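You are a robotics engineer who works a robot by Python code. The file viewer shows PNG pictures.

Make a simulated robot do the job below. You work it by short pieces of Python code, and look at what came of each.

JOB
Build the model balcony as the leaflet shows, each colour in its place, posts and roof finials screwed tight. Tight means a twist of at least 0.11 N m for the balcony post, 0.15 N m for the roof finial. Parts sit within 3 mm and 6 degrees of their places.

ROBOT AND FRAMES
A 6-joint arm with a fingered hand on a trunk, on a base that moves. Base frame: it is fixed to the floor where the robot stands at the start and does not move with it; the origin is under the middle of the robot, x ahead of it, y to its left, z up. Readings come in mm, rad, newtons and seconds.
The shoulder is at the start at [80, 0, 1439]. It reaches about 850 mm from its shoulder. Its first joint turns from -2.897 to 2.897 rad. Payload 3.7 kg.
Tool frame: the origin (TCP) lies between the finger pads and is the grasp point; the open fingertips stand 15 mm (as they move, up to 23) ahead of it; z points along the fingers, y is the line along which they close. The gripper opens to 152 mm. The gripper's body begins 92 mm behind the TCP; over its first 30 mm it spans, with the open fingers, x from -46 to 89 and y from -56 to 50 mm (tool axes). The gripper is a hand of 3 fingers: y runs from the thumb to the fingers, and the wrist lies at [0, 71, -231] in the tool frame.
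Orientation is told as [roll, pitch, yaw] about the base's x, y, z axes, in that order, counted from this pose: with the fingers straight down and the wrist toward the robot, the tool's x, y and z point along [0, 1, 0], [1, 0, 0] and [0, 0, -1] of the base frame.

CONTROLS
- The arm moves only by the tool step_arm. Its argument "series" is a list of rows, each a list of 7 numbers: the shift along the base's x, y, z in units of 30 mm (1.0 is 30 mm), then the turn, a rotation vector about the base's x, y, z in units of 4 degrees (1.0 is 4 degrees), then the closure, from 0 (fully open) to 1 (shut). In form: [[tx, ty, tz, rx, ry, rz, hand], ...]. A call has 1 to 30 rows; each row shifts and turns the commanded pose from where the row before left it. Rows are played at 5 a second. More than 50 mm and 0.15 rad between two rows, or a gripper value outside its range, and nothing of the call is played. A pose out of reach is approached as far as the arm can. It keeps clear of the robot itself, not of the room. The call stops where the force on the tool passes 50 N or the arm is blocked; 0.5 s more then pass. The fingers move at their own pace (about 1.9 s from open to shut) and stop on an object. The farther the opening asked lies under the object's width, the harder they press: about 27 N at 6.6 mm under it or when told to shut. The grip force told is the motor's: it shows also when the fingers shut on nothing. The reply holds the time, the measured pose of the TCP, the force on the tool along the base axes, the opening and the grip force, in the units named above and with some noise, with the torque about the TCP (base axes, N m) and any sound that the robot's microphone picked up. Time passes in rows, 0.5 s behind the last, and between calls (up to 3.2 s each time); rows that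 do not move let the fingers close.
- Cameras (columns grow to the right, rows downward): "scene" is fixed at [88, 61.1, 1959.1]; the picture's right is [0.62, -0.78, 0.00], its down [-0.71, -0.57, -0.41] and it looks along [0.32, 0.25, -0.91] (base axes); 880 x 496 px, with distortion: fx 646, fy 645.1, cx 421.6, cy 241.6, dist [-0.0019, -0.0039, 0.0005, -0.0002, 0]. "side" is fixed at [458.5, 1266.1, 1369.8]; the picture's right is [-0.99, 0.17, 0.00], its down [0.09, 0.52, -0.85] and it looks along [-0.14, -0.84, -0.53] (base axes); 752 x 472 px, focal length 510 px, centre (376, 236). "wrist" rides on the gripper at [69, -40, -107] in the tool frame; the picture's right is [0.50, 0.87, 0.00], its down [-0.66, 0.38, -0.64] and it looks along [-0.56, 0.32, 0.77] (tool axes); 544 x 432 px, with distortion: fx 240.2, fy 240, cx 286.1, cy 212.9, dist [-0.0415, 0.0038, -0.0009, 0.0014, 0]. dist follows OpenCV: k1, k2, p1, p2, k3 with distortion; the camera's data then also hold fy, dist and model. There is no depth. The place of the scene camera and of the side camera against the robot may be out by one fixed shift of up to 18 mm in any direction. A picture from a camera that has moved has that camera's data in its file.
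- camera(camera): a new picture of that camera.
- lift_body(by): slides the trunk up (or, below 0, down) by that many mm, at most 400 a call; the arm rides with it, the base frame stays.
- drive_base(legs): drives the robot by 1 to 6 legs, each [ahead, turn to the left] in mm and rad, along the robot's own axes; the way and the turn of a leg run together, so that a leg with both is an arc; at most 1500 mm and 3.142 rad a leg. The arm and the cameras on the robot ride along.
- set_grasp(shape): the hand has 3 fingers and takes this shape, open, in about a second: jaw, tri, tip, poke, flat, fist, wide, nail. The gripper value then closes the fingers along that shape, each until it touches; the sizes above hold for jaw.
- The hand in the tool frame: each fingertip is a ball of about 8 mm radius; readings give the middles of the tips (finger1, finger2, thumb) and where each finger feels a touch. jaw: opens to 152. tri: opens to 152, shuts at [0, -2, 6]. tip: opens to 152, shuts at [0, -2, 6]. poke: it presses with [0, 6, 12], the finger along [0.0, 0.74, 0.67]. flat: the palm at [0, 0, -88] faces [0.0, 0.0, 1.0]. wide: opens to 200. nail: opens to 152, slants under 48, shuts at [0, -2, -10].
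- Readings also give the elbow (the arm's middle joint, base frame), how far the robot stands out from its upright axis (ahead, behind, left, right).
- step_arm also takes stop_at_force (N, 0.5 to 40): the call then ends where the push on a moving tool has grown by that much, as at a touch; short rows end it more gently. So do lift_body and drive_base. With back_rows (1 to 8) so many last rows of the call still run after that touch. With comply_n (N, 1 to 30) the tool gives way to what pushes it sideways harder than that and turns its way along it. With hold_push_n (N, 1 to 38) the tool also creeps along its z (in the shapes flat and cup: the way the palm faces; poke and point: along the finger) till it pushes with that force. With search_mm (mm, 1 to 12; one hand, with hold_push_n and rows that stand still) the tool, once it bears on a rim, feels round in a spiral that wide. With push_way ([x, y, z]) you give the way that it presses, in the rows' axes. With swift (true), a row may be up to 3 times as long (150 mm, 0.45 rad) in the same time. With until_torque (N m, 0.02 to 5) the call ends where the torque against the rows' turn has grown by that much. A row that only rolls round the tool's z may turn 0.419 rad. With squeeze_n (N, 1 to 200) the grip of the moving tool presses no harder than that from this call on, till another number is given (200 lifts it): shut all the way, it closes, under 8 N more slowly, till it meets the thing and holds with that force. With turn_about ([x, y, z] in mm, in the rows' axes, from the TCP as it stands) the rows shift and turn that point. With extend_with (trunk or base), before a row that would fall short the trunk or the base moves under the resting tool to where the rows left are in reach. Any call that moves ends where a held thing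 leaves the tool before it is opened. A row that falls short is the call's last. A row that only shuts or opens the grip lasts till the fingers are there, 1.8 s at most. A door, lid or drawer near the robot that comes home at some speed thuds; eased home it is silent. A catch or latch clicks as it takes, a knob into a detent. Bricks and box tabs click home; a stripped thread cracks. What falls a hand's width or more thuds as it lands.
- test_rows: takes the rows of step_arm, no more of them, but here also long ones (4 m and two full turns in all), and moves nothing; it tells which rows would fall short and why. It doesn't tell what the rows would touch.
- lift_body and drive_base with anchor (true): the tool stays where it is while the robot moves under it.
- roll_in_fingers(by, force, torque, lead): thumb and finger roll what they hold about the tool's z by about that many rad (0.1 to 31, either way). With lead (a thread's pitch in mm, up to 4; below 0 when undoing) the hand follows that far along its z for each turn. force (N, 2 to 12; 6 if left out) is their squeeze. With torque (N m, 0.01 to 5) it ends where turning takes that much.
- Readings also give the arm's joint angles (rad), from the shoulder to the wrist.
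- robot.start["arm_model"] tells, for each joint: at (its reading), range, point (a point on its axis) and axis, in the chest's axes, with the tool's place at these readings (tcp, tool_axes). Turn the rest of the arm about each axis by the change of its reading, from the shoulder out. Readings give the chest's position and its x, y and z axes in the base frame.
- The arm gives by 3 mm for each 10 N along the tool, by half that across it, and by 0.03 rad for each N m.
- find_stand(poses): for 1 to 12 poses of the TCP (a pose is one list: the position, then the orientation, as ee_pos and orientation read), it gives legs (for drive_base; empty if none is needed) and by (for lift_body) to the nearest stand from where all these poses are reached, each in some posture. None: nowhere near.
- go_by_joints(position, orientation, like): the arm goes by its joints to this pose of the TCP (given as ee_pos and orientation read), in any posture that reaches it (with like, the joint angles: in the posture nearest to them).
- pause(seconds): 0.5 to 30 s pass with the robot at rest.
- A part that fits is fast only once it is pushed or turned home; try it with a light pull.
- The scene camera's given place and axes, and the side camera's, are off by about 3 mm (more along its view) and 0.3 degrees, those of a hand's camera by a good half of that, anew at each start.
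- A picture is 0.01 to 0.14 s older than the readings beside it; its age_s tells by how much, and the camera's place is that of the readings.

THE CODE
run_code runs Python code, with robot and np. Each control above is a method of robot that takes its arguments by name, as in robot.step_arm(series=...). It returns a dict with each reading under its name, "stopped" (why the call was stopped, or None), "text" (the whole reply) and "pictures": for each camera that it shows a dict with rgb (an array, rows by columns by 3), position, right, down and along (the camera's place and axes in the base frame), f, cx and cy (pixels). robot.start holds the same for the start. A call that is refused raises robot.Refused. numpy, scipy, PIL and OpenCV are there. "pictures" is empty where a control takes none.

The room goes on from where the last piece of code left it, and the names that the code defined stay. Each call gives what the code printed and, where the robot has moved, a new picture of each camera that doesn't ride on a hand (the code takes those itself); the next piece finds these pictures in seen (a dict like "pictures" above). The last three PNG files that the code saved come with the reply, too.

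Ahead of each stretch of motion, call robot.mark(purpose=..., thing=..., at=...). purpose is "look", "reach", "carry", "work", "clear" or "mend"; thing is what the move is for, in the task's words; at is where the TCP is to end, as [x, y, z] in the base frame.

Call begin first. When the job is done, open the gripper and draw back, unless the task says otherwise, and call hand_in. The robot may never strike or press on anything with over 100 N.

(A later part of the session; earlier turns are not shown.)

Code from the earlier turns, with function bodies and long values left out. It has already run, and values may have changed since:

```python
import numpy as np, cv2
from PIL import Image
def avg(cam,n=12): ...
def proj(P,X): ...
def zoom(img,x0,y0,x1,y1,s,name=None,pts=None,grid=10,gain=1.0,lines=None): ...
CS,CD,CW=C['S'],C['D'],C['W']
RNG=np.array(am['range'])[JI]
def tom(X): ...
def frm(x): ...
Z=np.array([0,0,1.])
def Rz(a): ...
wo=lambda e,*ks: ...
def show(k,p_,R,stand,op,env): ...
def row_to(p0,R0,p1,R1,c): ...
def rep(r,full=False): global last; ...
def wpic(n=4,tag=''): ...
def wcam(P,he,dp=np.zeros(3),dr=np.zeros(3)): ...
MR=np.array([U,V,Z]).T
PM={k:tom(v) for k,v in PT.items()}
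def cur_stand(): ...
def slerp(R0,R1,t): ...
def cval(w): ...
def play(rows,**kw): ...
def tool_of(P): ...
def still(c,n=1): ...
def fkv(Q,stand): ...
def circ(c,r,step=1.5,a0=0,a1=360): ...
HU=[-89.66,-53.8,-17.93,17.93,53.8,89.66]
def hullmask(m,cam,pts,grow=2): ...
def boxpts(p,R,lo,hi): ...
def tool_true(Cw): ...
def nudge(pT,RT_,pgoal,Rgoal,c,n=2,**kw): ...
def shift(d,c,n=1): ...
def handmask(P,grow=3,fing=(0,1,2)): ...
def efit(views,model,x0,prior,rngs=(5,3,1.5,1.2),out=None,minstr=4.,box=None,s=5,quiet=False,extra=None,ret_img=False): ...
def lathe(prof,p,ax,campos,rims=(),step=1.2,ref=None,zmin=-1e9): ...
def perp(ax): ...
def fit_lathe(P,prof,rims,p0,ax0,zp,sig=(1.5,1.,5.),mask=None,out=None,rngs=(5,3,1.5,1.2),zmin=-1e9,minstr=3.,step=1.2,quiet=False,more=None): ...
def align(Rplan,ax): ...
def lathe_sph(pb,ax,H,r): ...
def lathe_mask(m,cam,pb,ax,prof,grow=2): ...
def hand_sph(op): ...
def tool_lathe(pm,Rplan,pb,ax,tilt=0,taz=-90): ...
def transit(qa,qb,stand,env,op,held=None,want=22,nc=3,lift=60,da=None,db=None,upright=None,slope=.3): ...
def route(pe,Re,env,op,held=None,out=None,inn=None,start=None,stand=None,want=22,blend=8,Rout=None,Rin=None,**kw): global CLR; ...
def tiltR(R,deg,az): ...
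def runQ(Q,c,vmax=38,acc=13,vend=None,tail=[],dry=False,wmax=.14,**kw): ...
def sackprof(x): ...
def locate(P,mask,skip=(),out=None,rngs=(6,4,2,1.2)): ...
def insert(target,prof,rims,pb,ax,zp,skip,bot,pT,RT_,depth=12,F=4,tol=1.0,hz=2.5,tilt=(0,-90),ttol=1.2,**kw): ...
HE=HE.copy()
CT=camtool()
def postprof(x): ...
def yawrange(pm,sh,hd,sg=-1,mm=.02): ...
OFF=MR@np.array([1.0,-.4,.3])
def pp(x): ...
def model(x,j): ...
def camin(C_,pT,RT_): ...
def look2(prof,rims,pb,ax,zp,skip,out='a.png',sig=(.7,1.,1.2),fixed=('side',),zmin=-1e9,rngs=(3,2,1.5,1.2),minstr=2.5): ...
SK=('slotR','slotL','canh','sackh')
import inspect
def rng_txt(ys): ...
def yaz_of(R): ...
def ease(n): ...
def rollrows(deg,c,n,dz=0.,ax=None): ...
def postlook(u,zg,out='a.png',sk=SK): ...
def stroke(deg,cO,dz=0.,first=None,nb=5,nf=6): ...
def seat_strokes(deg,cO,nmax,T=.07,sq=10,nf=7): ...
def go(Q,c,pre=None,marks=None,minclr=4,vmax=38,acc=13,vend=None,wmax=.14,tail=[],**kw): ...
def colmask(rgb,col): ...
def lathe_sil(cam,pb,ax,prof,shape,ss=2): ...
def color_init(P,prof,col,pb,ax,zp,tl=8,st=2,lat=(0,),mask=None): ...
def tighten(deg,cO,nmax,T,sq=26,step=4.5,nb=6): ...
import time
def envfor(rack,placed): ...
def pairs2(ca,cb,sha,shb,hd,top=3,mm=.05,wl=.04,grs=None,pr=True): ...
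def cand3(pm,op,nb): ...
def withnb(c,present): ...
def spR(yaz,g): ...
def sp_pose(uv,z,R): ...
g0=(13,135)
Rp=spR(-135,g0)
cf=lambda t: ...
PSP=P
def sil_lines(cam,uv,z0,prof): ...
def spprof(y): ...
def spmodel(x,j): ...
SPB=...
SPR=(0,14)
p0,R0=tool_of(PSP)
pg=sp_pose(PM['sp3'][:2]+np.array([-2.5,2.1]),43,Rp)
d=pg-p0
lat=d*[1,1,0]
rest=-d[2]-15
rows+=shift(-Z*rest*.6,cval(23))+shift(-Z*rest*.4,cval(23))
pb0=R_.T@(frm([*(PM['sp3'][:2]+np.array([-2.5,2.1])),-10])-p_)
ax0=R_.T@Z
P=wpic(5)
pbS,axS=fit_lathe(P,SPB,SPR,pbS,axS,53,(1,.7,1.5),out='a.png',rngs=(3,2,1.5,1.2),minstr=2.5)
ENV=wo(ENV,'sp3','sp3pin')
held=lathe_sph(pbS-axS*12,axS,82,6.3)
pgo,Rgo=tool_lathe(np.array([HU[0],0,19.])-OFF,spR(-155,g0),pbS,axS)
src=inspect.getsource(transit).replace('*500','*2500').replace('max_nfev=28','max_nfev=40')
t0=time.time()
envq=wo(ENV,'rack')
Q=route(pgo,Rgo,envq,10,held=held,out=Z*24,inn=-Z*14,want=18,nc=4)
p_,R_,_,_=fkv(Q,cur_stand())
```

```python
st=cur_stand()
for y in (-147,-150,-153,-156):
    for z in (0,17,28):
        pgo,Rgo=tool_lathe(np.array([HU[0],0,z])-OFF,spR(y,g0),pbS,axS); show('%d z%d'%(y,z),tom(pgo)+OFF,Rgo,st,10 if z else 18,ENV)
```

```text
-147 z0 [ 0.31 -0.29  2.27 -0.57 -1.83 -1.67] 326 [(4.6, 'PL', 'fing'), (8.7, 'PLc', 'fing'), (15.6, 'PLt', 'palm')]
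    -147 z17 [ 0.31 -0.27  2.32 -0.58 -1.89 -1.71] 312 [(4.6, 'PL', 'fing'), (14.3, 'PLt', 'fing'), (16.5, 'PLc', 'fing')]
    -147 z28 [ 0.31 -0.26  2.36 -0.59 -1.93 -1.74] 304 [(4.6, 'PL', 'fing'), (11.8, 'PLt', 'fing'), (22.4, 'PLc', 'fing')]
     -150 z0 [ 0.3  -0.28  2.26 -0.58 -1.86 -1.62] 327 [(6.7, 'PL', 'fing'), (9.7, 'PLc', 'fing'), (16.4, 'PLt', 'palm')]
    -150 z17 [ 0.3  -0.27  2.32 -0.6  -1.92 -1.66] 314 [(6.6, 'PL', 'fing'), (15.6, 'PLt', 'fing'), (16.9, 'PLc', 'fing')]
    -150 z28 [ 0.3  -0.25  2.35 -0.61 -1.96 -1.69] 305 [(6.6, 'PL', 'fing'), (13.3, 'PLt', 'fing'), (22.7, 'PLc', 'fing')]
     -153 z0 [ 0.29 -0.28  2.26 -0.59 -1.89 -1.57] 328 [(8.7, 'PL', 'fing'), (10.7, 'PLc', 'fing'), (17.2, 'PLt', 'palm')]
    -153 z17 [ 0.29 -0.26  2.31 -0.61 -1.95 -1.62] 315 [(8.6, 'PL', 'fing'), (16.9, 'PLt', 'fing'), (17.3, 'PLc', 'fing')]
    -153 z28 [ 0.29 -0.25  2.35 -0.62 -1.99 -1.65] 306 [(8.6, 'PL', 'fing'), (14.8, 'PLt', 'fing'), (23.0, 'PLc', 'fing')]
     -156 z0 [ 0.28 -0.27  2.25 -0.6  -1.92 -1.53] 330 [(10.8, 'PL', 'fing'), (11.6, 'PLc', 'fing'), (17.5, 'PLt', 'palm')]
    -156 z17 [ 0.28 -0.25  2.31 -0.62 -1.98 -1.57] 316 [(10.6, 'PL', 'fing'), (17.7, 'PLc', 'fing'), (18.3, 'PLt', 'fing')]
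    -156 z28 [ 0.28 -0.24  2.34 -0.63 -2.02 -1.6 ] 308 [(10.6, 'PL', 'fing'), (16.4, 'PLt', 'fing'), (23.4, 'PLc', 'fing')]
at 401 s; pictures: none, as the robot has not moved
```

```python
pgo,Rgo=tool_lathe(np.array([HU[0]+.5,0,18.])-OFF,spR(-151,g0),pbS,axS)
Q=route(pgo,Rgo,envq,10,held=held,out=Z*24,inn=-Z*8,want=20,nc=4)
p_,R_,_,_=fkv(Q,cur_stand()); print(tom(p_[::len(p_)//12]))
CLR=[c for c in CLR if not(c[2]=='held' and c[1] in('table','floor'))]
r=go(Q,1.,marks=('carry','red spindle',pgo),vmax=34,acc=10,minclr=6)
if r:
    P=wpic(6); Image.fromarray(P['rgb']).resize((1088,864),Image.LANCZOS).save('c.png')
```

```text
clear: [(3.8, 'table', 'held', 0.0), (3.9, 'floor', 'held', 1.0), (8.6, 'PL', 'fing', 1.0), (10.2, 'sp2pin', 'fing', 0.0), (11.8, 'sp2', 'fing', 0.0), (12.6, 'sp4', 'fing', 0.0)]
  q min [ 0.3  -0.26  0.76 -0.61 -1.96 -2.24] max [ 0.9   0.76  2.52 -0.32 -1.06 -1.66] margin 0.05
  length 601 top 214
[[  -7.07  365.7    48.05]
 [  -8.16  361.9    91.49]
 [ -22.02  342.9   123.89]
 [ -49.77  311.55  150.  ]
 [ -82.66  276.44  170.03]
 [-116.24  240.48  187.23]
 [-147.4   201.49  202.06]
 [-171.29  156.56  212.31]
 [-174.54  106.25  210.1 ]
 [-144.75   70.98  188.44]
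 [-110.26   45.74  158.81]
 [ -86.78   20.41  120.54]
 [ -87.05    0.57   74.22]]
21 rows: every row is in reach
t 405.2 m [-88.58  -0.38  74.93] F [0.0, -0.6, -0.7] T [0.03, 0.01, 0.01] w 8.9 g 10.0 stop None
    ['touch: [[6.4, 3.1, 5.8], [-4.2, 3.6, 4.8], [-0.4, -5.8, 5.9]]', "joints allow a turn about the tool's z of: [0.0, -0.349]"]
at 405 s; pictures: scene, side, c.png
```

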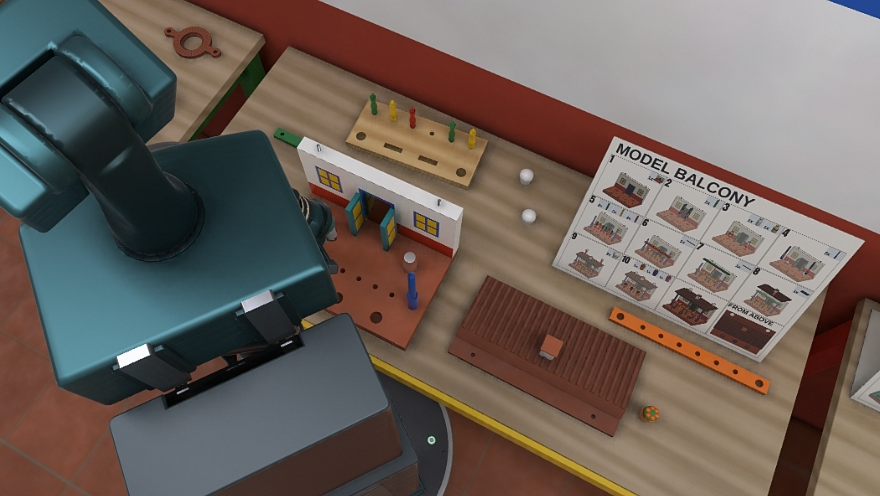

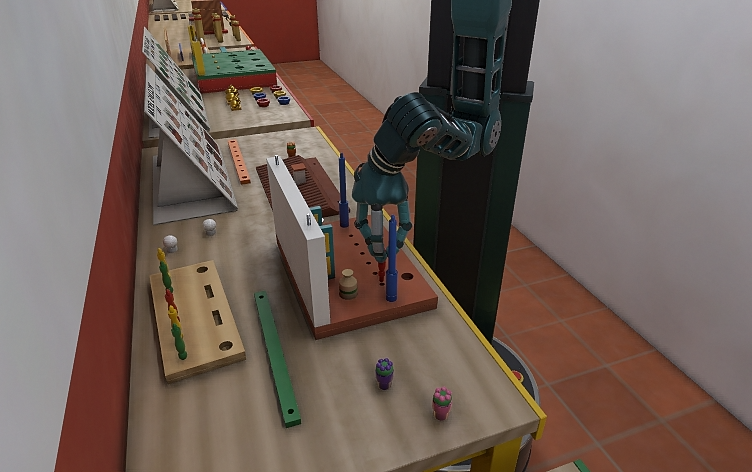

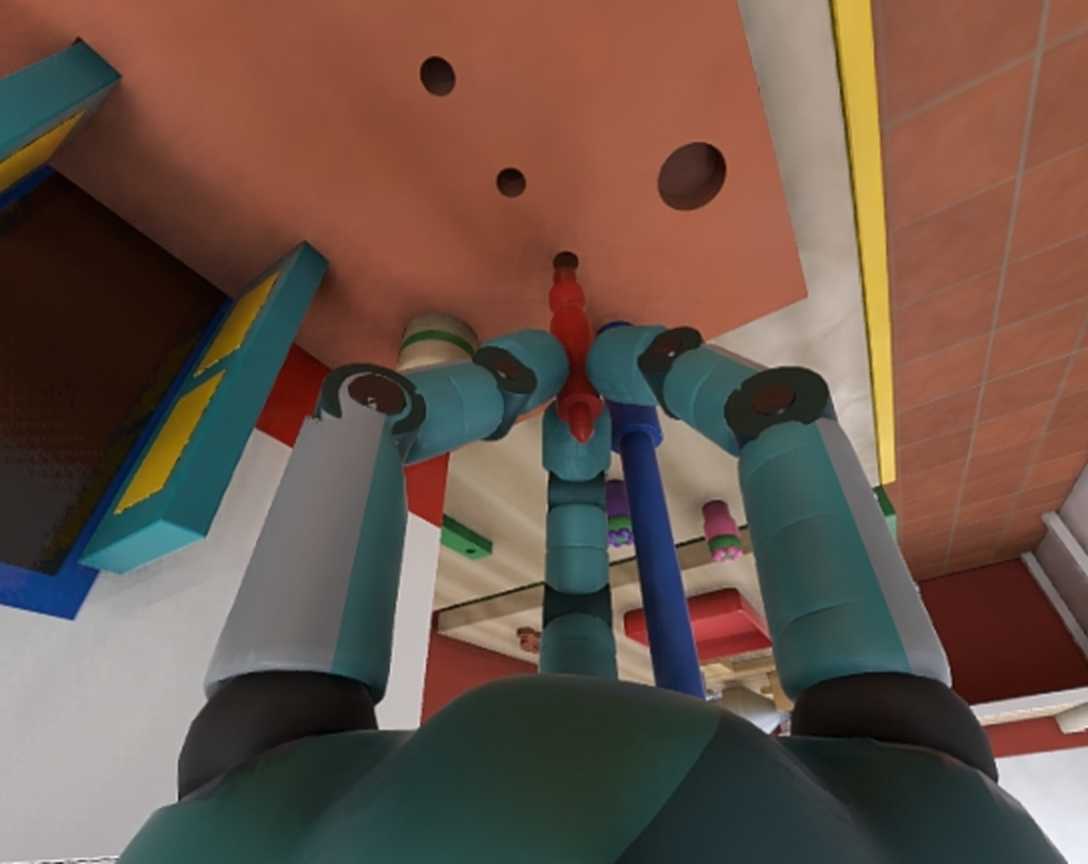

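```python
pb1,ax1,pT,RT_,bot,Cw,P=look2(SPB,SPR,pbS,axS,52,SK+('h0',),sig=(.7,.7,3.),rngs=(3,2,1.5,1.2),minstr=2)
I=avg('side',10); c=proj(CD,frm([HU[0],0,25]))[0]
c1=zoom(P['rgb'],260,115,310,175,12,None,gain=1.4)
c2=zoom(I['rgb'],int(c[0]-15),int(c[1]-18),int(c[0]+15),int(c[1]+18),20,None,gain=1.4)
Image.fromarray(np.hstack([c1,c2])).save('b.png')
print(np.degrees(np.arccos(-ax1[2])))
```

```text
efit n 76 med 0.07 inl 1.00 x [ 0.13 -2.13  0.15 -0.44  0.13 -0.61] sd [0.26 0.24 0.18 1.44 1.39 0.78]
  efit n 101 med 0.22 inl 0.84 x [ 0.45 -0.4   0.61  1.27 -3.37] sd [0.18 0.25 0.26 0.12 0.16]
  bottom [-90.67   1.61  18.93] tilt deg [ 2.83 -2.49] tcp [-86.76  -0.99  74.72] in tool [ 3.69 -6.37 55.51] [-4.5   7.45]
8.733943321104725
at 405 s; pictures: a.png, b.png
```

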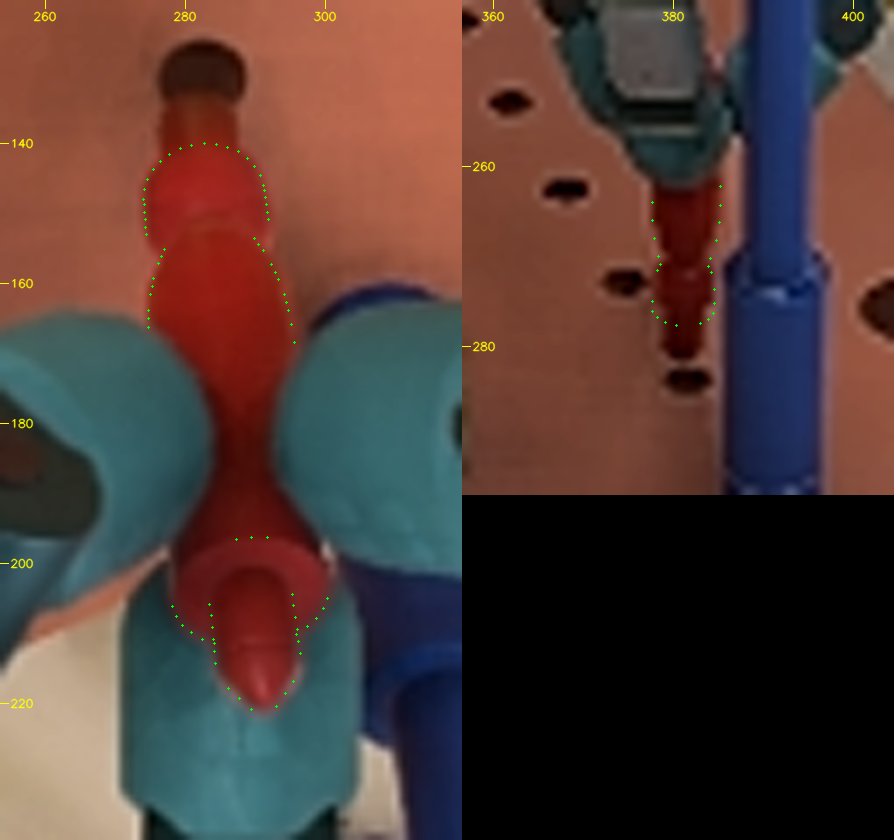

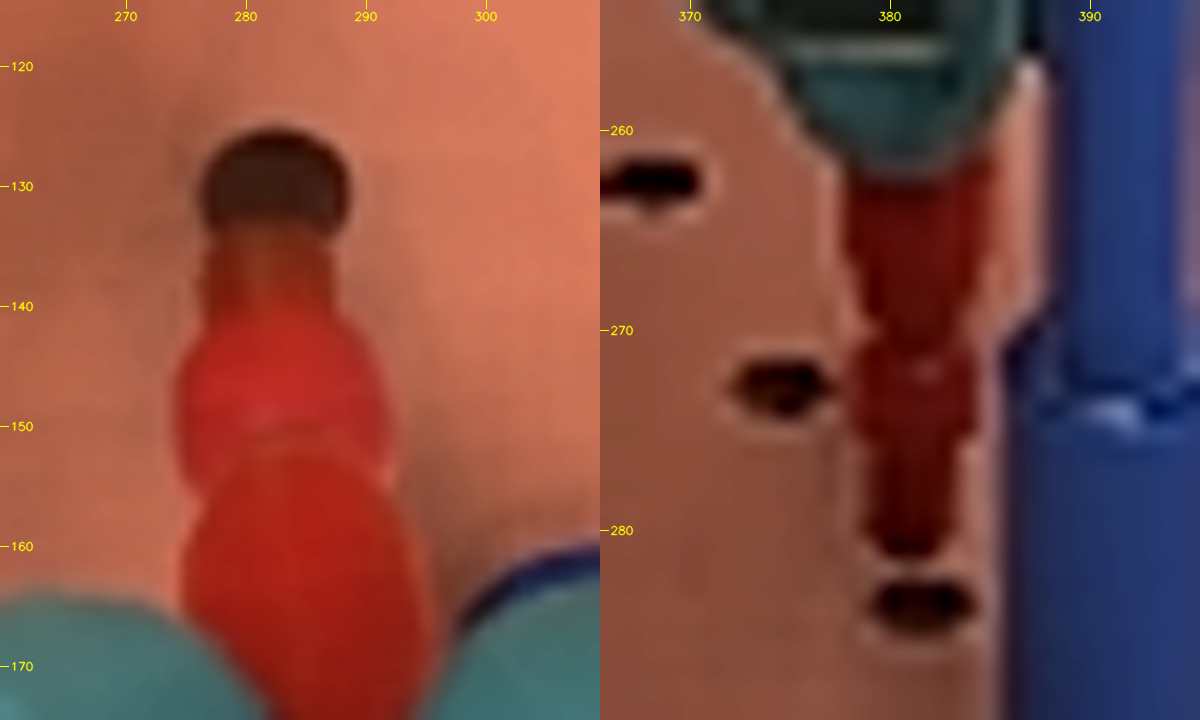

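```python
def mkSP(L,rf): return [(-L,rf-.5),(-L+.9,rf),(0,rf)]+SPB
camS=camin(CD,pT,RT_); hm=handmask(P,2,(0,2))
a_,b_=perp(ax1); piv=pb1+ax1*52
def poseS(x):
    ax=ax1+np.radians(x[3])*a_+np.radians(x[4])*b_; ax/=np.linalg.norm(ax); return piv+x[0]*a_+x[1]*b_+x[2]*ax1-ax*52,ax
mk_=np.zeros(I['rgb'].shape[:2],np.uint8); mk_[:262]=1
def mdl(x,j):
    cam=(CT,camS)[j]; Pn,Tn,vis=lathe(mkSP(x[5],x[6]),*poseS(x),cam['position'],(0,3,17),1.,ref=mkSP(11.5,4.3)); return Pn,Tn,cam,vis
x=efit([(P['f32'],hm),(I['f32'],mk_)],mdl,[0,0,0,0,0,11.5,4.3],[.5,.5,.5,2,2,2,.5],(2.5,2,1.5,1.2),'a.png',2)
SPF=mkSP(x[5],x[6]); SPFR=(0,3,17); LF=x[5]
pb1,ax1=poseS(x); bot=tom(pT+RT_@pb1); print(bot,np.degrees((RT_@ax1)@MR)[:2],'foot',tom(pT+RT_@(pb1-ax1*LF)))
for y in (-151,-147):
  for z in (14,0):
    pgo,Rgo=tool_lathe(np.array([HU[0],0,z]),spR(y,g0),pb1,ax1); show('%d z%d'%(y,z),tom(pgo),Rgo,st,10 if z else 18,ENV)
```

```text
efit n 205 med 0.22 inl 0.88 x [ 0.91 -1.24  1.52  0.41 -0.5  14.39  4.23] sd [0.1  0.14 0.15 0.1  0.13 0.26 0.07]
[-89.74   1.11  20.39] [ 3.43 -2.72] foot [-90.61   1.79   6.04]
    -151 z14 [ 0.27 -0.21  2.25 -0.64 -1.99 -1.67] 329 [(8.0, 'PL', 'fing'), (10.0, 'PLt', 'palm'), (13.3, 'PLc', 'fing')]
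     -151 z0 [ 0.27 -0.23  2.21 -0.63 -1.94 -1.64] 340 [(6.1, 'PL', 'palm'), (6.7, 'PLc', 'fing'), (9.2, 'PLt', 'palm')]
    -147 z14 [ 0.27 -0.22  2.26 -0.63 -1.95 -1.73] 327 [(5.1, 'PL', 'fing'), (10.0, 'PLt', 'palm'), (12.4, 'PLc', 'fing')]
     -147 z0 [ 0.27 -0.23  2.22 -0.62 -1.9  -1.69] 338 [(4.8, 'PLc', 'fing'), (5.4, 'PL', 'fing'), (9.1, 'PLt', 'palm')]
at 405 s; pictures: a.png
```

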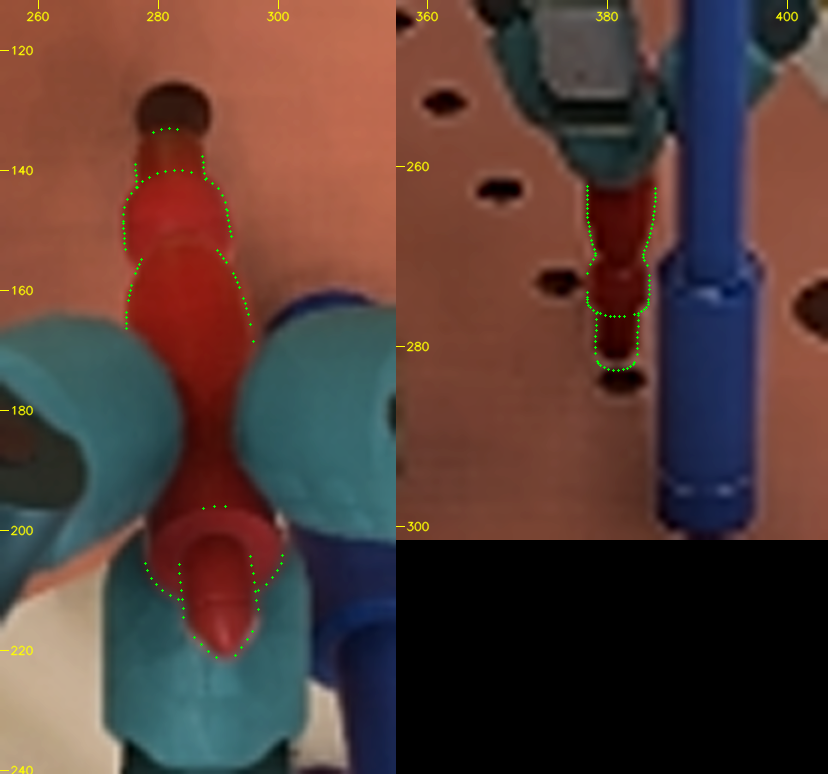

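```python
LF=12.3; SPF=mkSP(LF,4.25)
def splook(pb,ax,h,skip,sig=(.6,.6,2.),side=True,out='a.png',rngs=(3,2,1.5,1.2),zmin=-1e9):
    P=wpic(6); m=lathe_mask(handmask(P),CT,pb-ax*LF,ax,[(z+LF,r_) for z,r_ in SPF],3); cam0=wcam(P,HE)
    for k,ob in ENV.items():
        if k[0] in 'DSPCR' and k not in('Roof',):
            if ob[0]=='b': pts=boxpts(np.array(ob[1],float),Rz(ob[3]),-np.array(ob[2]),np.array(ob[2]))
            else: pts=np.vstack([circ((ob[1][0],ob[1][1],z),ob[2],3)[0] for z in (ob[3],ob[4])])
            hullmask(m,cam0,frm(pts),3)
    Cw=locate(P,m,skip); pT,RT_=tool_true(Cw); more=[]
    if side:
        I=avg('side',6); cam=camin(CD,pT,RT_); S=hand_sph(float(last['gripper_width']))[0]; mk_=np.zeros(I['rgb'].shape[:2],np.uint8)
        uv=proj(cam,S[:,:3]); dd=(S[:,:3]-cam['position'])@cam['along']
        for (u,v),r_,d_ in zip(uv,S[:,3],dd): cv2.circle(mk_,(int(u),int(v)),int(r_*cam['f']/d_+1.5),1,-1)
        for k,ob in ENV.items():
            if k[:2] in('Sp','PL') and ob[1][0]<HU[h]: hullmask(mk_,CD,frm(np.vstack([circ((ob[1][0],ob[1][1],z),ob[2],3)[0] for z in (ob[3],ob[4])])),1)
        for j in range(6): hullmask(mk_,CD,frm(circ((HU[j],0,0),5,2)[0]),1)
        more.append((I['f32'],cam,mk_))
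    a_,b_=fit_lathe(P,SPF,SPFR,pb,ax,52,sig,out=out,minstr=2.,rngs=rngs,more=more,zmin=zmin,step=1.)
    foot=tom(pT+RT_@(a_-b_*LF)); print('  foot',foot,'err',np.array([HU[h],0])-foot[:2],'tilt',np.degrees((RT_@b_)@MR)[:2],'tcp',tom(pT),'head in tool',a_+b_*53)
    return a_,b_,pT,RT_,foot,P
pb1,ax1,pT,RT_,foot,P=splook(pb1-ax1*1.2,ax1,0,SK+('h0',))
def sq_pose(pb,ax,RT_,target,frac):
    Ra=align(RT_,ax); R=slerp(RT_,Ra,frac); return frm(target)-R@(pb-ax*LF),R
pgo,Rgo=sq_pose(pb1,ax1,RT_,(HU[0],0,2.5),.6); show('sq',tom(pgo),Rgo,st,10,ENV); show('seat',tom(pgo)-[0,0,15],Rgo,st,18,ENV)
```

```text
efit n 76 med 0.07 inl 1.00 x [ 0.13 -2.13  0.15 -0.44  0.12 -0.62] sd [0.26 0.24 0.18 1.44 1.39 0.78]
  efit n 125 med 0.19 inl 0.86 x [-0.29  0.38  0.68 -0.13  0.17] sd [0.16 0.22 0.27 0.12 0.16]
  foot [-90.73   1.81   7.63] err [ 1.07 -1.81] tilt [ 3.23 -2.63] tcp [-86.76  -0.99  74.73] head in tool [0.32 0.04 1.97]
          sq [ 0.28 -0.24  2.28 -0.62 -1.96 -1.67] 322 [(6.8, 'PL', 'fing'), (15.2, 'PLt', 'palm'), (15.4, 'PLc', 'fing')]
        seat [ 0.28 -0.26  2.24 -0.61 -1.9  -1.63] 334 [(7.0, 'PL', 'fing'), (7.7, 'PLc', 'fing'), (13.9, 'PLt', 'palm')]
at 405 s; pictures: a.png
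```

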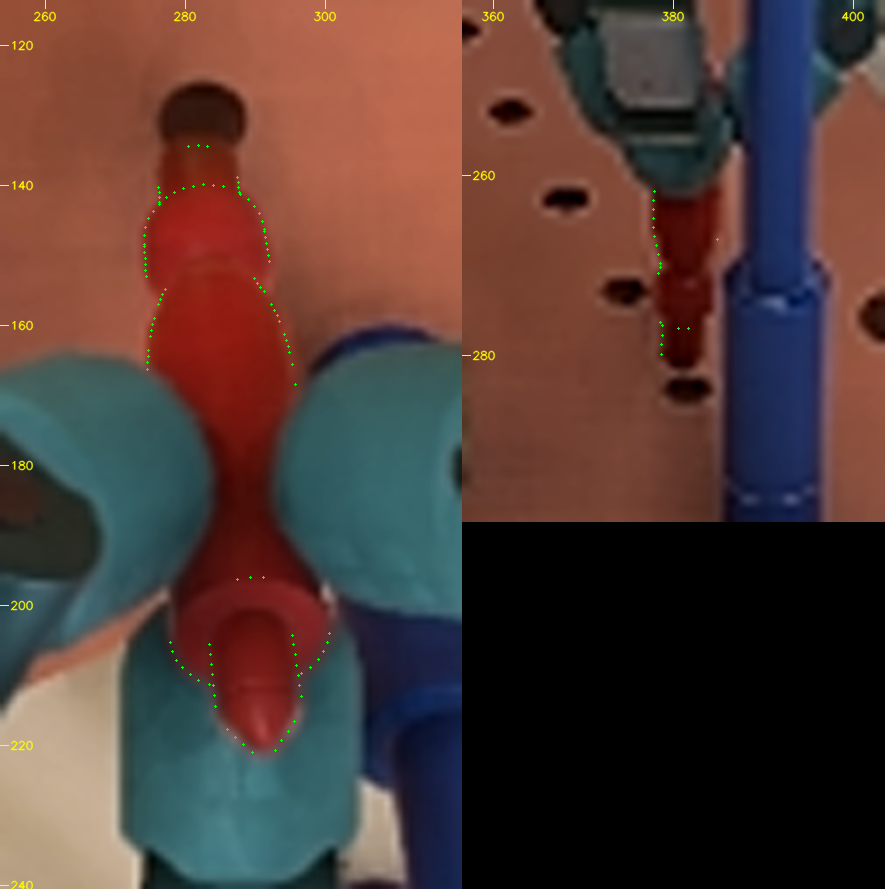

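```python
def sp_down(h,foot,F=3.5,gain=.6):
    err=np.array([HU[h]-foot[0],-foot[1],0]); z0=last['ee_pos'][2]; d=foot[2]+LF+4
    r=play(shift(MR@err*gain-Z*.6,1.)+shift(-Z*d,1.,int(d/2.2)),stop_at_force=F)
    print('  went down %.1f expected %.1f'%(z0-last['ee_pos'][2],foot[2]+LF)); return z0-last['ee_pos'][2]
pgo,Rgo=sq_pose(pb1,ax1,RT_,(HU[0]+.2,0,3.),.6)
nudge(pT,RT_,pgo,Rgo,1.,3)
pb1,ax1,pT,RT_,foot,P=splook(pb1,ax1,0,SK+('h0',))
if np.hypot(HU[0]-foot[0],foot[1])<1.2:
    dn=sp_down(0,foot)
    pb2,ax2,pT,RT_,foot2,P=splook(pb1,ax1,0,SK+('h0',),out='b.png',zmin=-.1 if dn>foot[2]+6 else -1e9)
```

```text
t 406.3 m [-87.07  -0.48  70.53] F [0.5, -0.4, 0.0] T [0.01, 0.02, -0.01] w 8.9 g 10.1 stop None
    ['touch: [[6.0, 3.1, 5.7], [-4.8, 4.1, 4.7], [0.3, -5.5, 5.5]]', "joints allow a turn about the tool's z of: [0.0, -0.524]"]
  efit n 76 med 0.08 inl 1.00 x [-0.72 -1.07  0.69 -0.56 -0.19  0.92] sd [0.26 0.24 0.17 1.44 1.4  0.78]
  efit n 121 med 0.26 inl 0.88 x [ 0.1  -0.13  0.17  0.09 -0.06] sd [0.17 0.23 0.27 0.12 0.16]
  foot [-87.99   0.07   3.14] err [-1.67 -0.07] tilt [ 1.22 -1.17] tcp [-86.54  -0.95  70.22] head in tool [ 0.43 -0.04  1.78]
at 406 s; pictures: scene, side, a.png
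```

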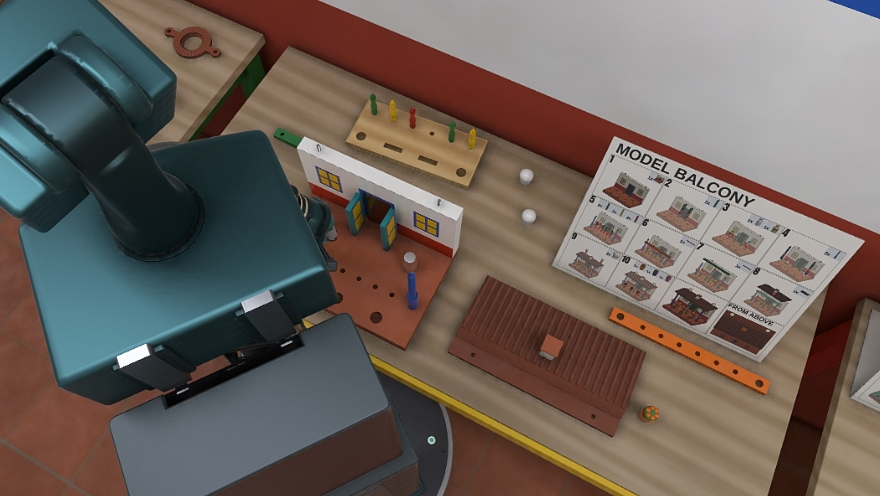

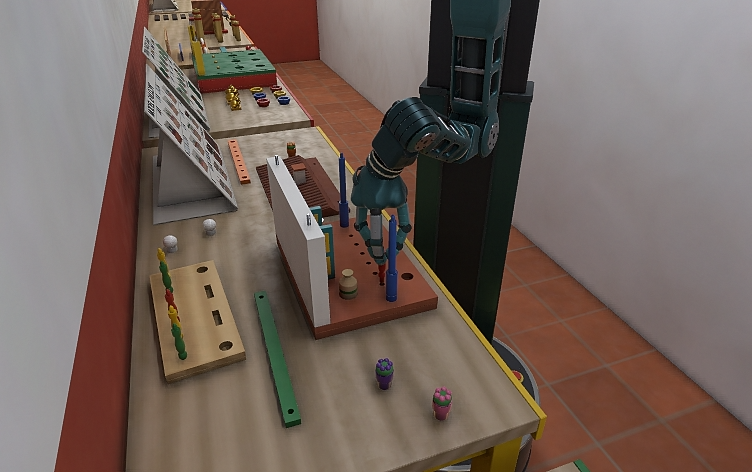

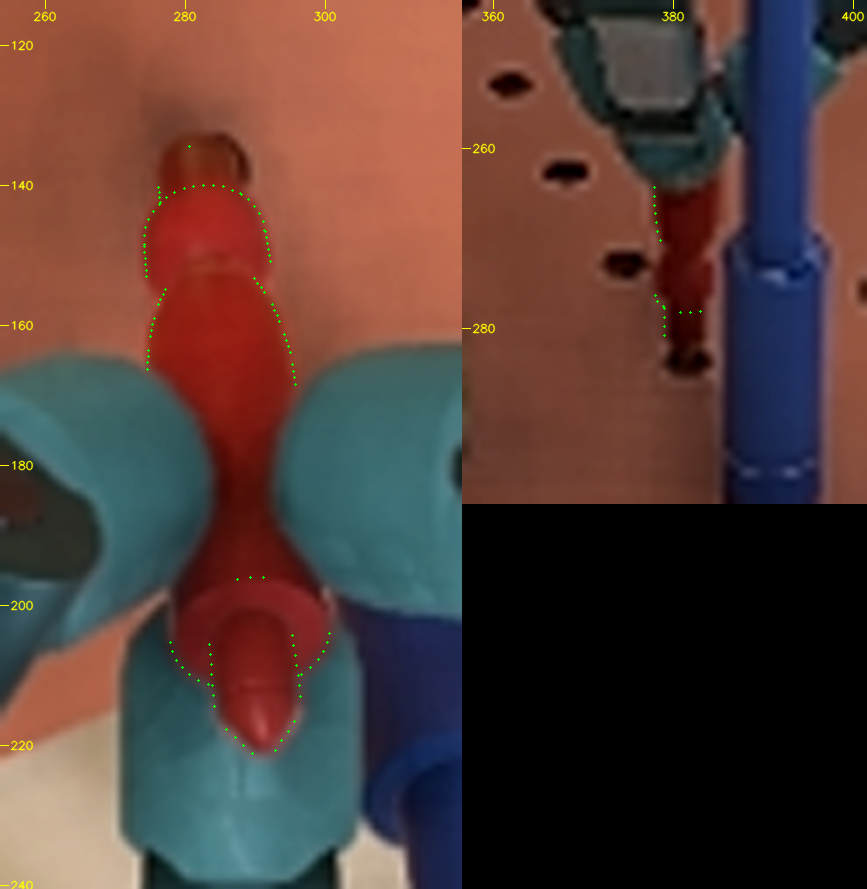

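```python
dn=sp_down(0,foot,gain=.75)
pb2,ax2,pT,RT_,foot2,P=splook(pb1,ax1,0,SK+('h0',),out='b.png',zmin=-.1 if dn>foot[2]+6 else -1e9)
```

```text
t 407.6 m [-89.28   0.68  67.53] F [-0.6, -0.7, -0.8] T [-0.01, -0.01, 0.01] w 9.1 g 9.7 stop stopped in row 4: the force on the tool changed by as much as was asked; the commanded pose now lies on the row's line, as far along as the tool got
    ['touch: [[6.2, 2.7, 5.6], [-5.2, 3.6, 5.5], [-0.1, -5.9, 4.9]]', "joints allow a turn about the tool's z of: [0.0, -0.524]", "stopped in row 4: the force on the tool changed by as much as was asked; the commanded pose now lies on the row's line, as far along as the tool got"]
  went down 3.0 expected 15.4
  efit n 76 med 0.07 inl 1.00 x [-1.55 -1.29  0.16 -0.25  0.12 -0.28] sd [0.25 0.23 0.17 1.44 1.4  0.76]
  efit n 133 med 0.25 inl 0.86 x [-0.41  0.3  -0.04 -2.36  0.02] sd [0.16 0.22 0.26 0.12 0.16]
  foot [-87.64   1.87  -0.2 ] err [-2.02 -1.87] tilt [-0.83 -2.12] tcp [-88.    -0.28  66.88] head in tool [0.14 0.4  1.9 ]
at 408 s; pictures: scene, side, b.png
```

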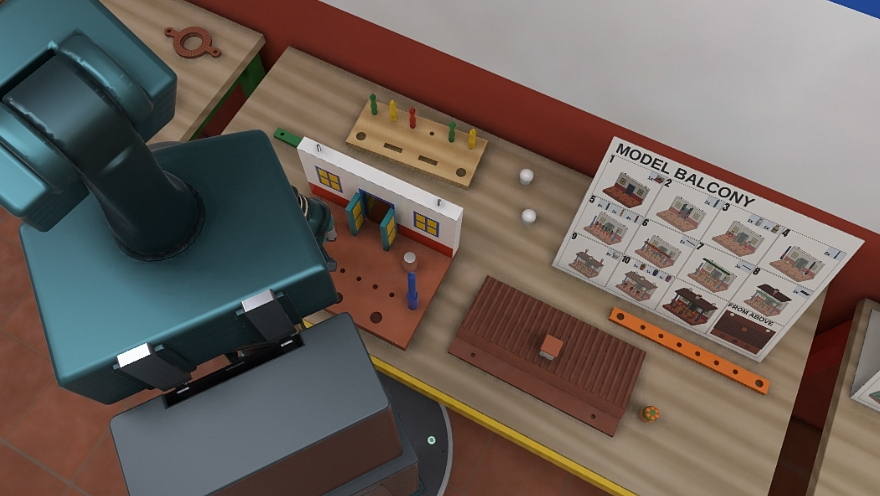

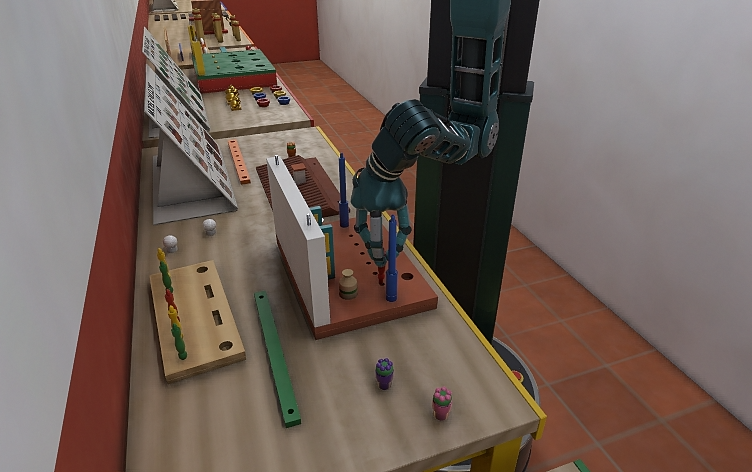

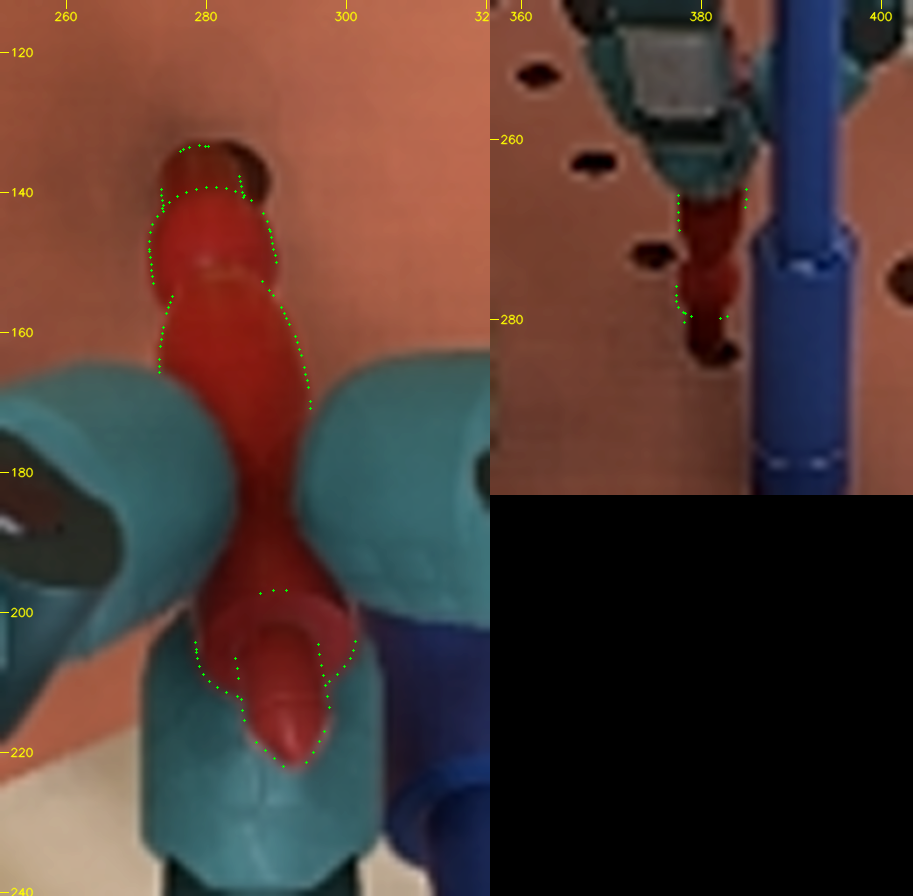

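```python
r=play(shift(Z*1.4,1.)+shift(MR@np.array([-1.4,-1.4,0]),1.))
pb1,ax1,pT,RT_,foot,P=splook(pb2,ax2,0,SK+('h0',))
if np.hypot(HU[0]-foot[0],foot[1])<1.0:
    dn=sp_down(0,foot,gain=.6)
    pb2,ax2,pT,RT_,foot2,P=splook(pb1,ax1,0,SK+('h0',),out='b.png',zmin=-.1 if dn>foot[2]+6 else -1e9)
```

```text
t 408.5 m [-90.62  -1.4   68.13] F [0.0, -0.1, -0.6] T [-0.04, 0.05, 0.0] w 9.1 g 10.2 stop None
    ['touch: [[5.6, 3.2, 5.5], [-4.4, 4.1, 4.9], [-0.2, -6.2, 5.4]]', "joints allow a turn about the tool's z of: [0.0, -0.524]"]
  efit n 76 med 0.06 inl 1.00 x [-1.48 -2.63 -0.41 -0.52  0.18 -0.75] sd [0.26 0.24 0.17 1.44 1.4  0.76]
  efit n 130 med 0.24 inl 0.89 x [ 0.39 -0.43  0.62  0.25 -0.43] sd [0.17 0.22 0.26 0.12 0.16]
  foot [-88.66  -0.12   1.49] err [-1.    0.12] tilt [-0.43 -2.46] tcp [-89.1   -2.43  67.94] head in tool [0.53 0.12 1.2 ]
at 409 s; pictures: scene, side, a.png
```

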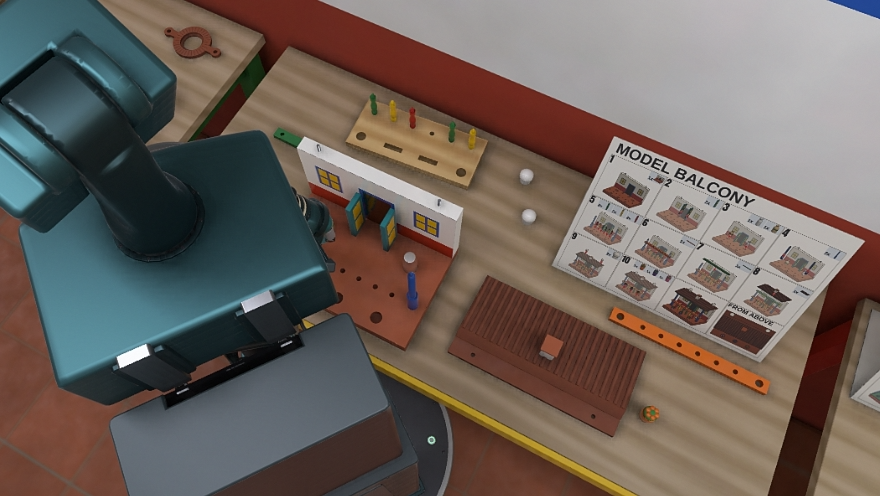

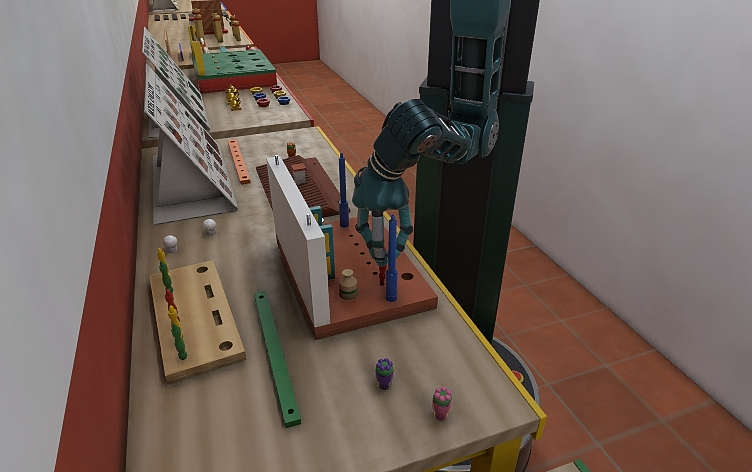

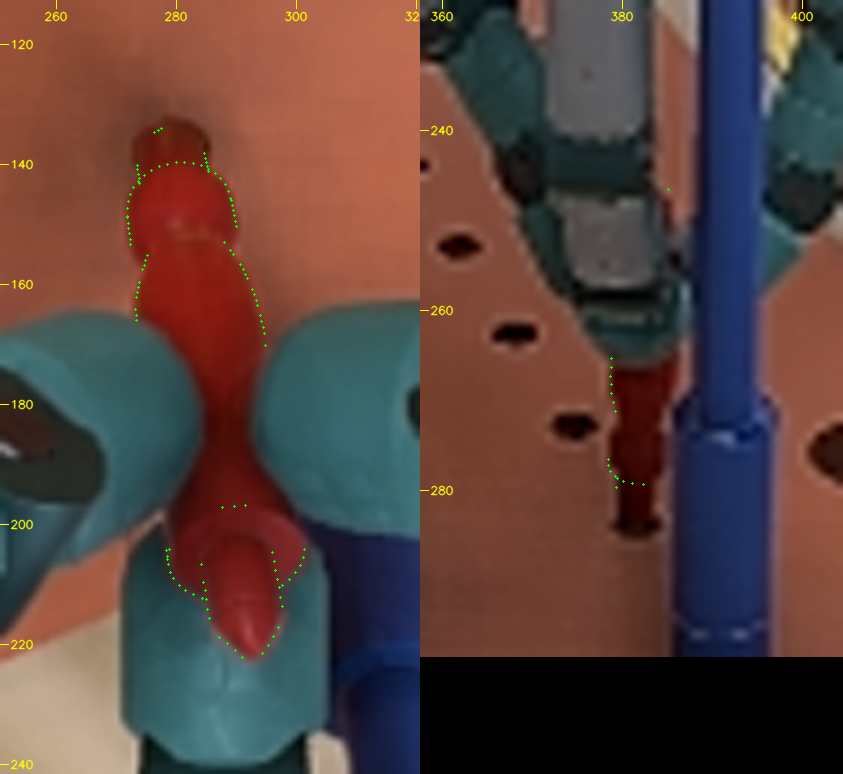

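```python
def sp_down2(h,foot,tilt,F=3.5,gain=.8,bias=(0,-.3)):
    err=np.array([HU[h]-foot[0],-foot[1],0])*gain+np.array([*bias,0]); z0=last['ee_pos'][2]
    d1=foot[2]+3.5; n1=max(2,int(round(d1/1.8))); st_=-np.radians(np.array([*tilt,0]))*62*.6
    rows=shift(MR@err-Z*.4,1.)+shift(-Z*d1,1.,n1)+shift(MR@st_-Z*7,1.,3)+shift(-Z*6.5,1.,3)
    r=play(rows,stop_at_force=F)
    print('  went down %.1f expected %.1f'%(z0-last['ee_pos'][2],foot[2]+LF)); return z0-last['ee_pos'][2]
dn=sp_down2(0,foot,np.degrees((RT_@ax1)@MR)[:2])
pb2,ax2,pT,RT_,foot2,P=splook(pb1,ax1,0,SK+('h0',),out='b.png',zmin=-.1 if dn>foot[2]+6 else -1e9,sig=(.6,.6,3.),rngs=(4,3,2,1.5,1.2))
```

```text
t 411.1 m [-89.44  -0.1   53.83] F [-0.2, -0.7, 1.5] T [0.0, 0.03, 0.01] w 9.0 g 10.6 stop stopped in row 10: the force on the tool changed by as much as was asked; the commanded pose now lies on the row's line, as far along as the tool got
    ['touch: [[5.8, 2.9, 4.9], [-4.6, 3.7, 5.3], [0.9, -5.3, 4.4]]', "joints allow a turn about the tool's z of: [0.0, -0.349]", "stopped in row 10: the force on the tool changed by as much as was asked; the commanded pose now lies on the row's line, as far along as the tool got"]
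  went down 14.3 expected 13.8
  efit n 76 med 0.10 inl 1.00 x [-1.16 -2.24  0.77 -0.42 -0.1  -0.58] sd [0.24 0.21 0.15 1.43 1.39 0.75]
  efit n 106 med 0.19 inl 0.98 x [-0.05  0.11  0.12  0.62 -0.  ] sd [0.18 0.23 0.28 0.12 0.15]
  foot [-90.1    0.84 -12.46] err [ 0.44 -0.84] tilt [ 0.22 -2.06] tcp [-89.7   -1.08  53.9 ] head in tool [0.41 0.18 1.1 ]
at 411 s; pictures: scene, side, b.png
```

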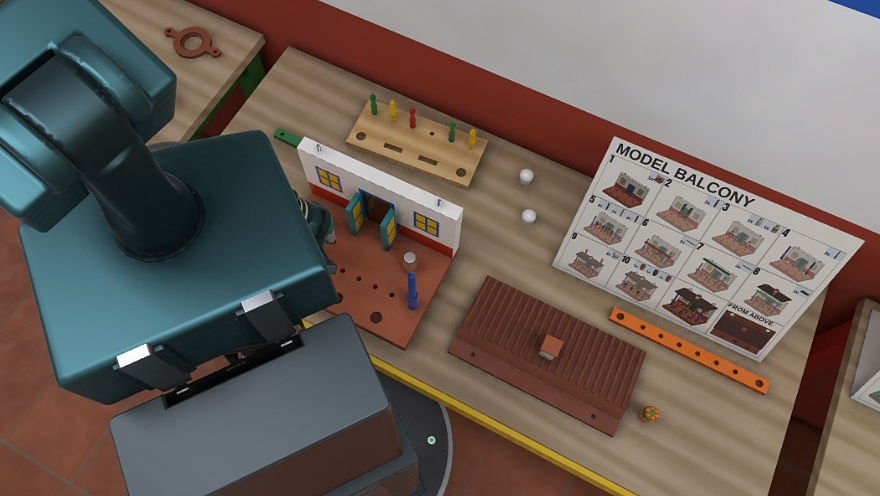

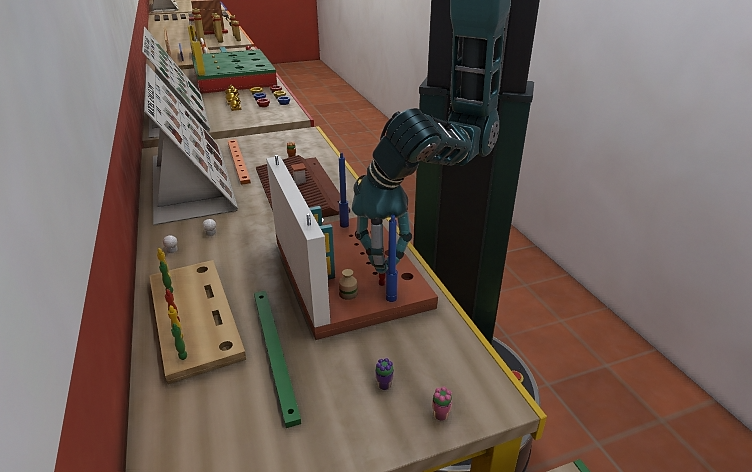

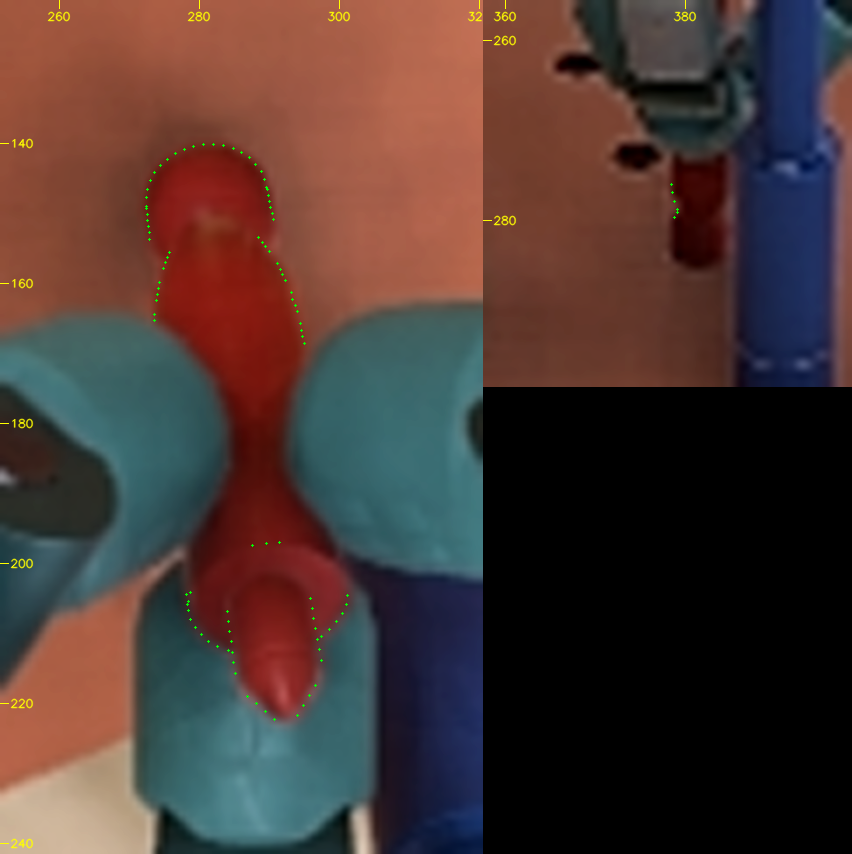

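```python
def sp_obs2(name,u,v): return {name:('c',(u,v),6.8,0,58),name+'pin':('c',(u,v),3.4,58,70)}
ENV.update(sp_obs2('Sp0',HU[0],0))
st=cur_stand()
def sp_options(i,h,gs,ya,yb):
    e1=wo(ENV,'sp%d'%i,'sp%dpin'%i)
    for g in gs:
        print(g)
        for y in ya:
            R=spR(y,g); show('pick%d'%y,tom(sp_pose(PM['sp%d'%i],46,R)),R,st,24,e1)
        for y in yb:
            R=spR(y,(max(0,g[0]-2),g[1])); show('pl%d'%y,tom(sp_pose((HU[h],0),51,R)),R,st,18,e1)
            R=spR(y,g); show('  hov%d'%y,tom(sp_pose((HU[h],0),51+26,R)),R,st,10,e1)
sp_options(5,1,((7,120),(10,120),(10,135)),(-135,-145),(-145,-152))
```

```text
(7, 120)
    pick-135 [ 1.02  0.74  0.79 -0.38 -1.   -2.29] 584 [(6.3, 'sp4pin', 'fing'), (9.4, 'sp4', 'fing'), (15.4, 'roomwall', 'fing')]
    pick-145 [ 1.    0.76  0.75 -0.49 -1.06 -2.08] 587 [(11.3, 'sp4pin', 'fing'), (12.4, 'sp4', 'fing'), (22.4, 'roomwall', 'palm')]
      pl-145 [ 0.33 -0.31  2.27 -0.68 -1.81 -1.78] 325 [(2.1, 'Sp0pin', 'fing'), (3.1, 'Sp0', 'fing'), (24.8, 'PL', 'fing')]
     hov-145 [ 0.36 -0.31  2.37 -0.66 -1.86 -1.84] 300 [(13.9, 'Sp0pin', 'fing'), (18.0, 'Sp0', 'fing'), (27.0, 'PL', 'fing')]
      pl-152 [ 0.32 -0.29  2.25 -0.7  -1.89 -1.68] 330 [(5.3, 'Sp0', 'fing'), (5.9, 'Sp0pin', 'fing'), (29.5, 'PL', 'fing')]
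     hov-152 [ 0.34 -0.29  2.36 -0.7  -1.94 -1.74] 304 [(14.9, 'Sp0pin', 'fing'), (18.8, 'Sp0', 'fing'), (31.2, 'PL', 'fing')]
(10, 120)
    pick-135 [ 1.04  0.73  0.81 -0.32 -0.99 -2.32] 582 [(7.7, 'sp4pin', 'fing'), (10.2, 'sp4', 'fing'), (16.0, 'roomwall', 'fing')]
    pick-145 [ 1.02  0.74  0.8  -0.42 -1.06 -2.11] 583 [(12.3, 'sp4pin', 'fing'), (13.0, 'sp4', 'fing'), (24.3, 'roomwall', 'fing')]
      pl-145 [ 0.37 -0.35  2.3  -0.63 -1.75 -1.76] 319 [(2.3, 'Sp0pin', 'fing'), (3.5, 'Sp0', 'fing'), (26.6, 'PL', 'fing')]
     hov-145 [ 0.4  -0.34  2.4  -0.62 -1.8  -1.82] 294 [(14.2, 'Sp0pin', 'fing'), (18.6, 'Sp0', 'fing'), (28.9, 'PL', 'fing')]
      pl-152 [ 0.35 -0.32  2.28 -0.66 -1.84 -1.66] 323 [(5.6, 'Sp0', 'fing'), (6.0, 'Sp0pin', 'fing'), (30.9, 'PL', 'fing')]
     hov-152 [ 0.37 -0.32  2.38 -0.66 -1.89 -1.72] 297 [(15.2, 'Sp0pin', 'fing'), (19.3, 'Sp0', 'fing'), (32.7, 'PL', 'fing')]
(10, 135)
    pick-135 [ 1.05  0.79  0.7  -0.31 -0.99 -2.33] 590 [(8.1, 'sp4pin', 'fing'), (10.3, 'sp4', 'fing'), (13.9, 'roomwall', 'fing')]
    pick-145 [ 1.03  0.8   0.69 -0.41 -1.05 -2.11] 591 [(12.9, 'sp4pin', 'fing'), (13.2, 'sp4', 'fing'), (19.9, 'roomwall', 'palm')]
      pl-145 [ 0.41 -0.33  2.29 -0.6  -1.77 -1.81] 321 [(2.9, 'Sp0pin', 'fing'), (3.7, 'Sp0', 'fing'), (27.8, 'PL', 'fing')]
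     hov-145 [ 0.44 -0.31  2.39 -0.58 -1.83 -1.88] 296 [(14.2, 'Sp0pin', 'fing'), (18.5, 'Sp0', 'fing'), (30.4, 'PL', 'fing')]
      pl-152 [ 0.39 -0.31  2.28 -0.63 -1.85 -1.7 ] 324 [(5.8, 'Sp0', 'fing'), (6.7, 'Sp0pin', 'fing'), (32.4, 'PL', 'fing')]
     hov-152 [ 0.42 -0.3   2.38 -0.61 -1.9  -1.77] 299 [(15.2, 'Sp0pin', 'fing'), (19.2, 'Sp0', 'fing'), (34.5, 'PL', 'fing')]
at 411 s; pictures: none, as the robot has not moved
```

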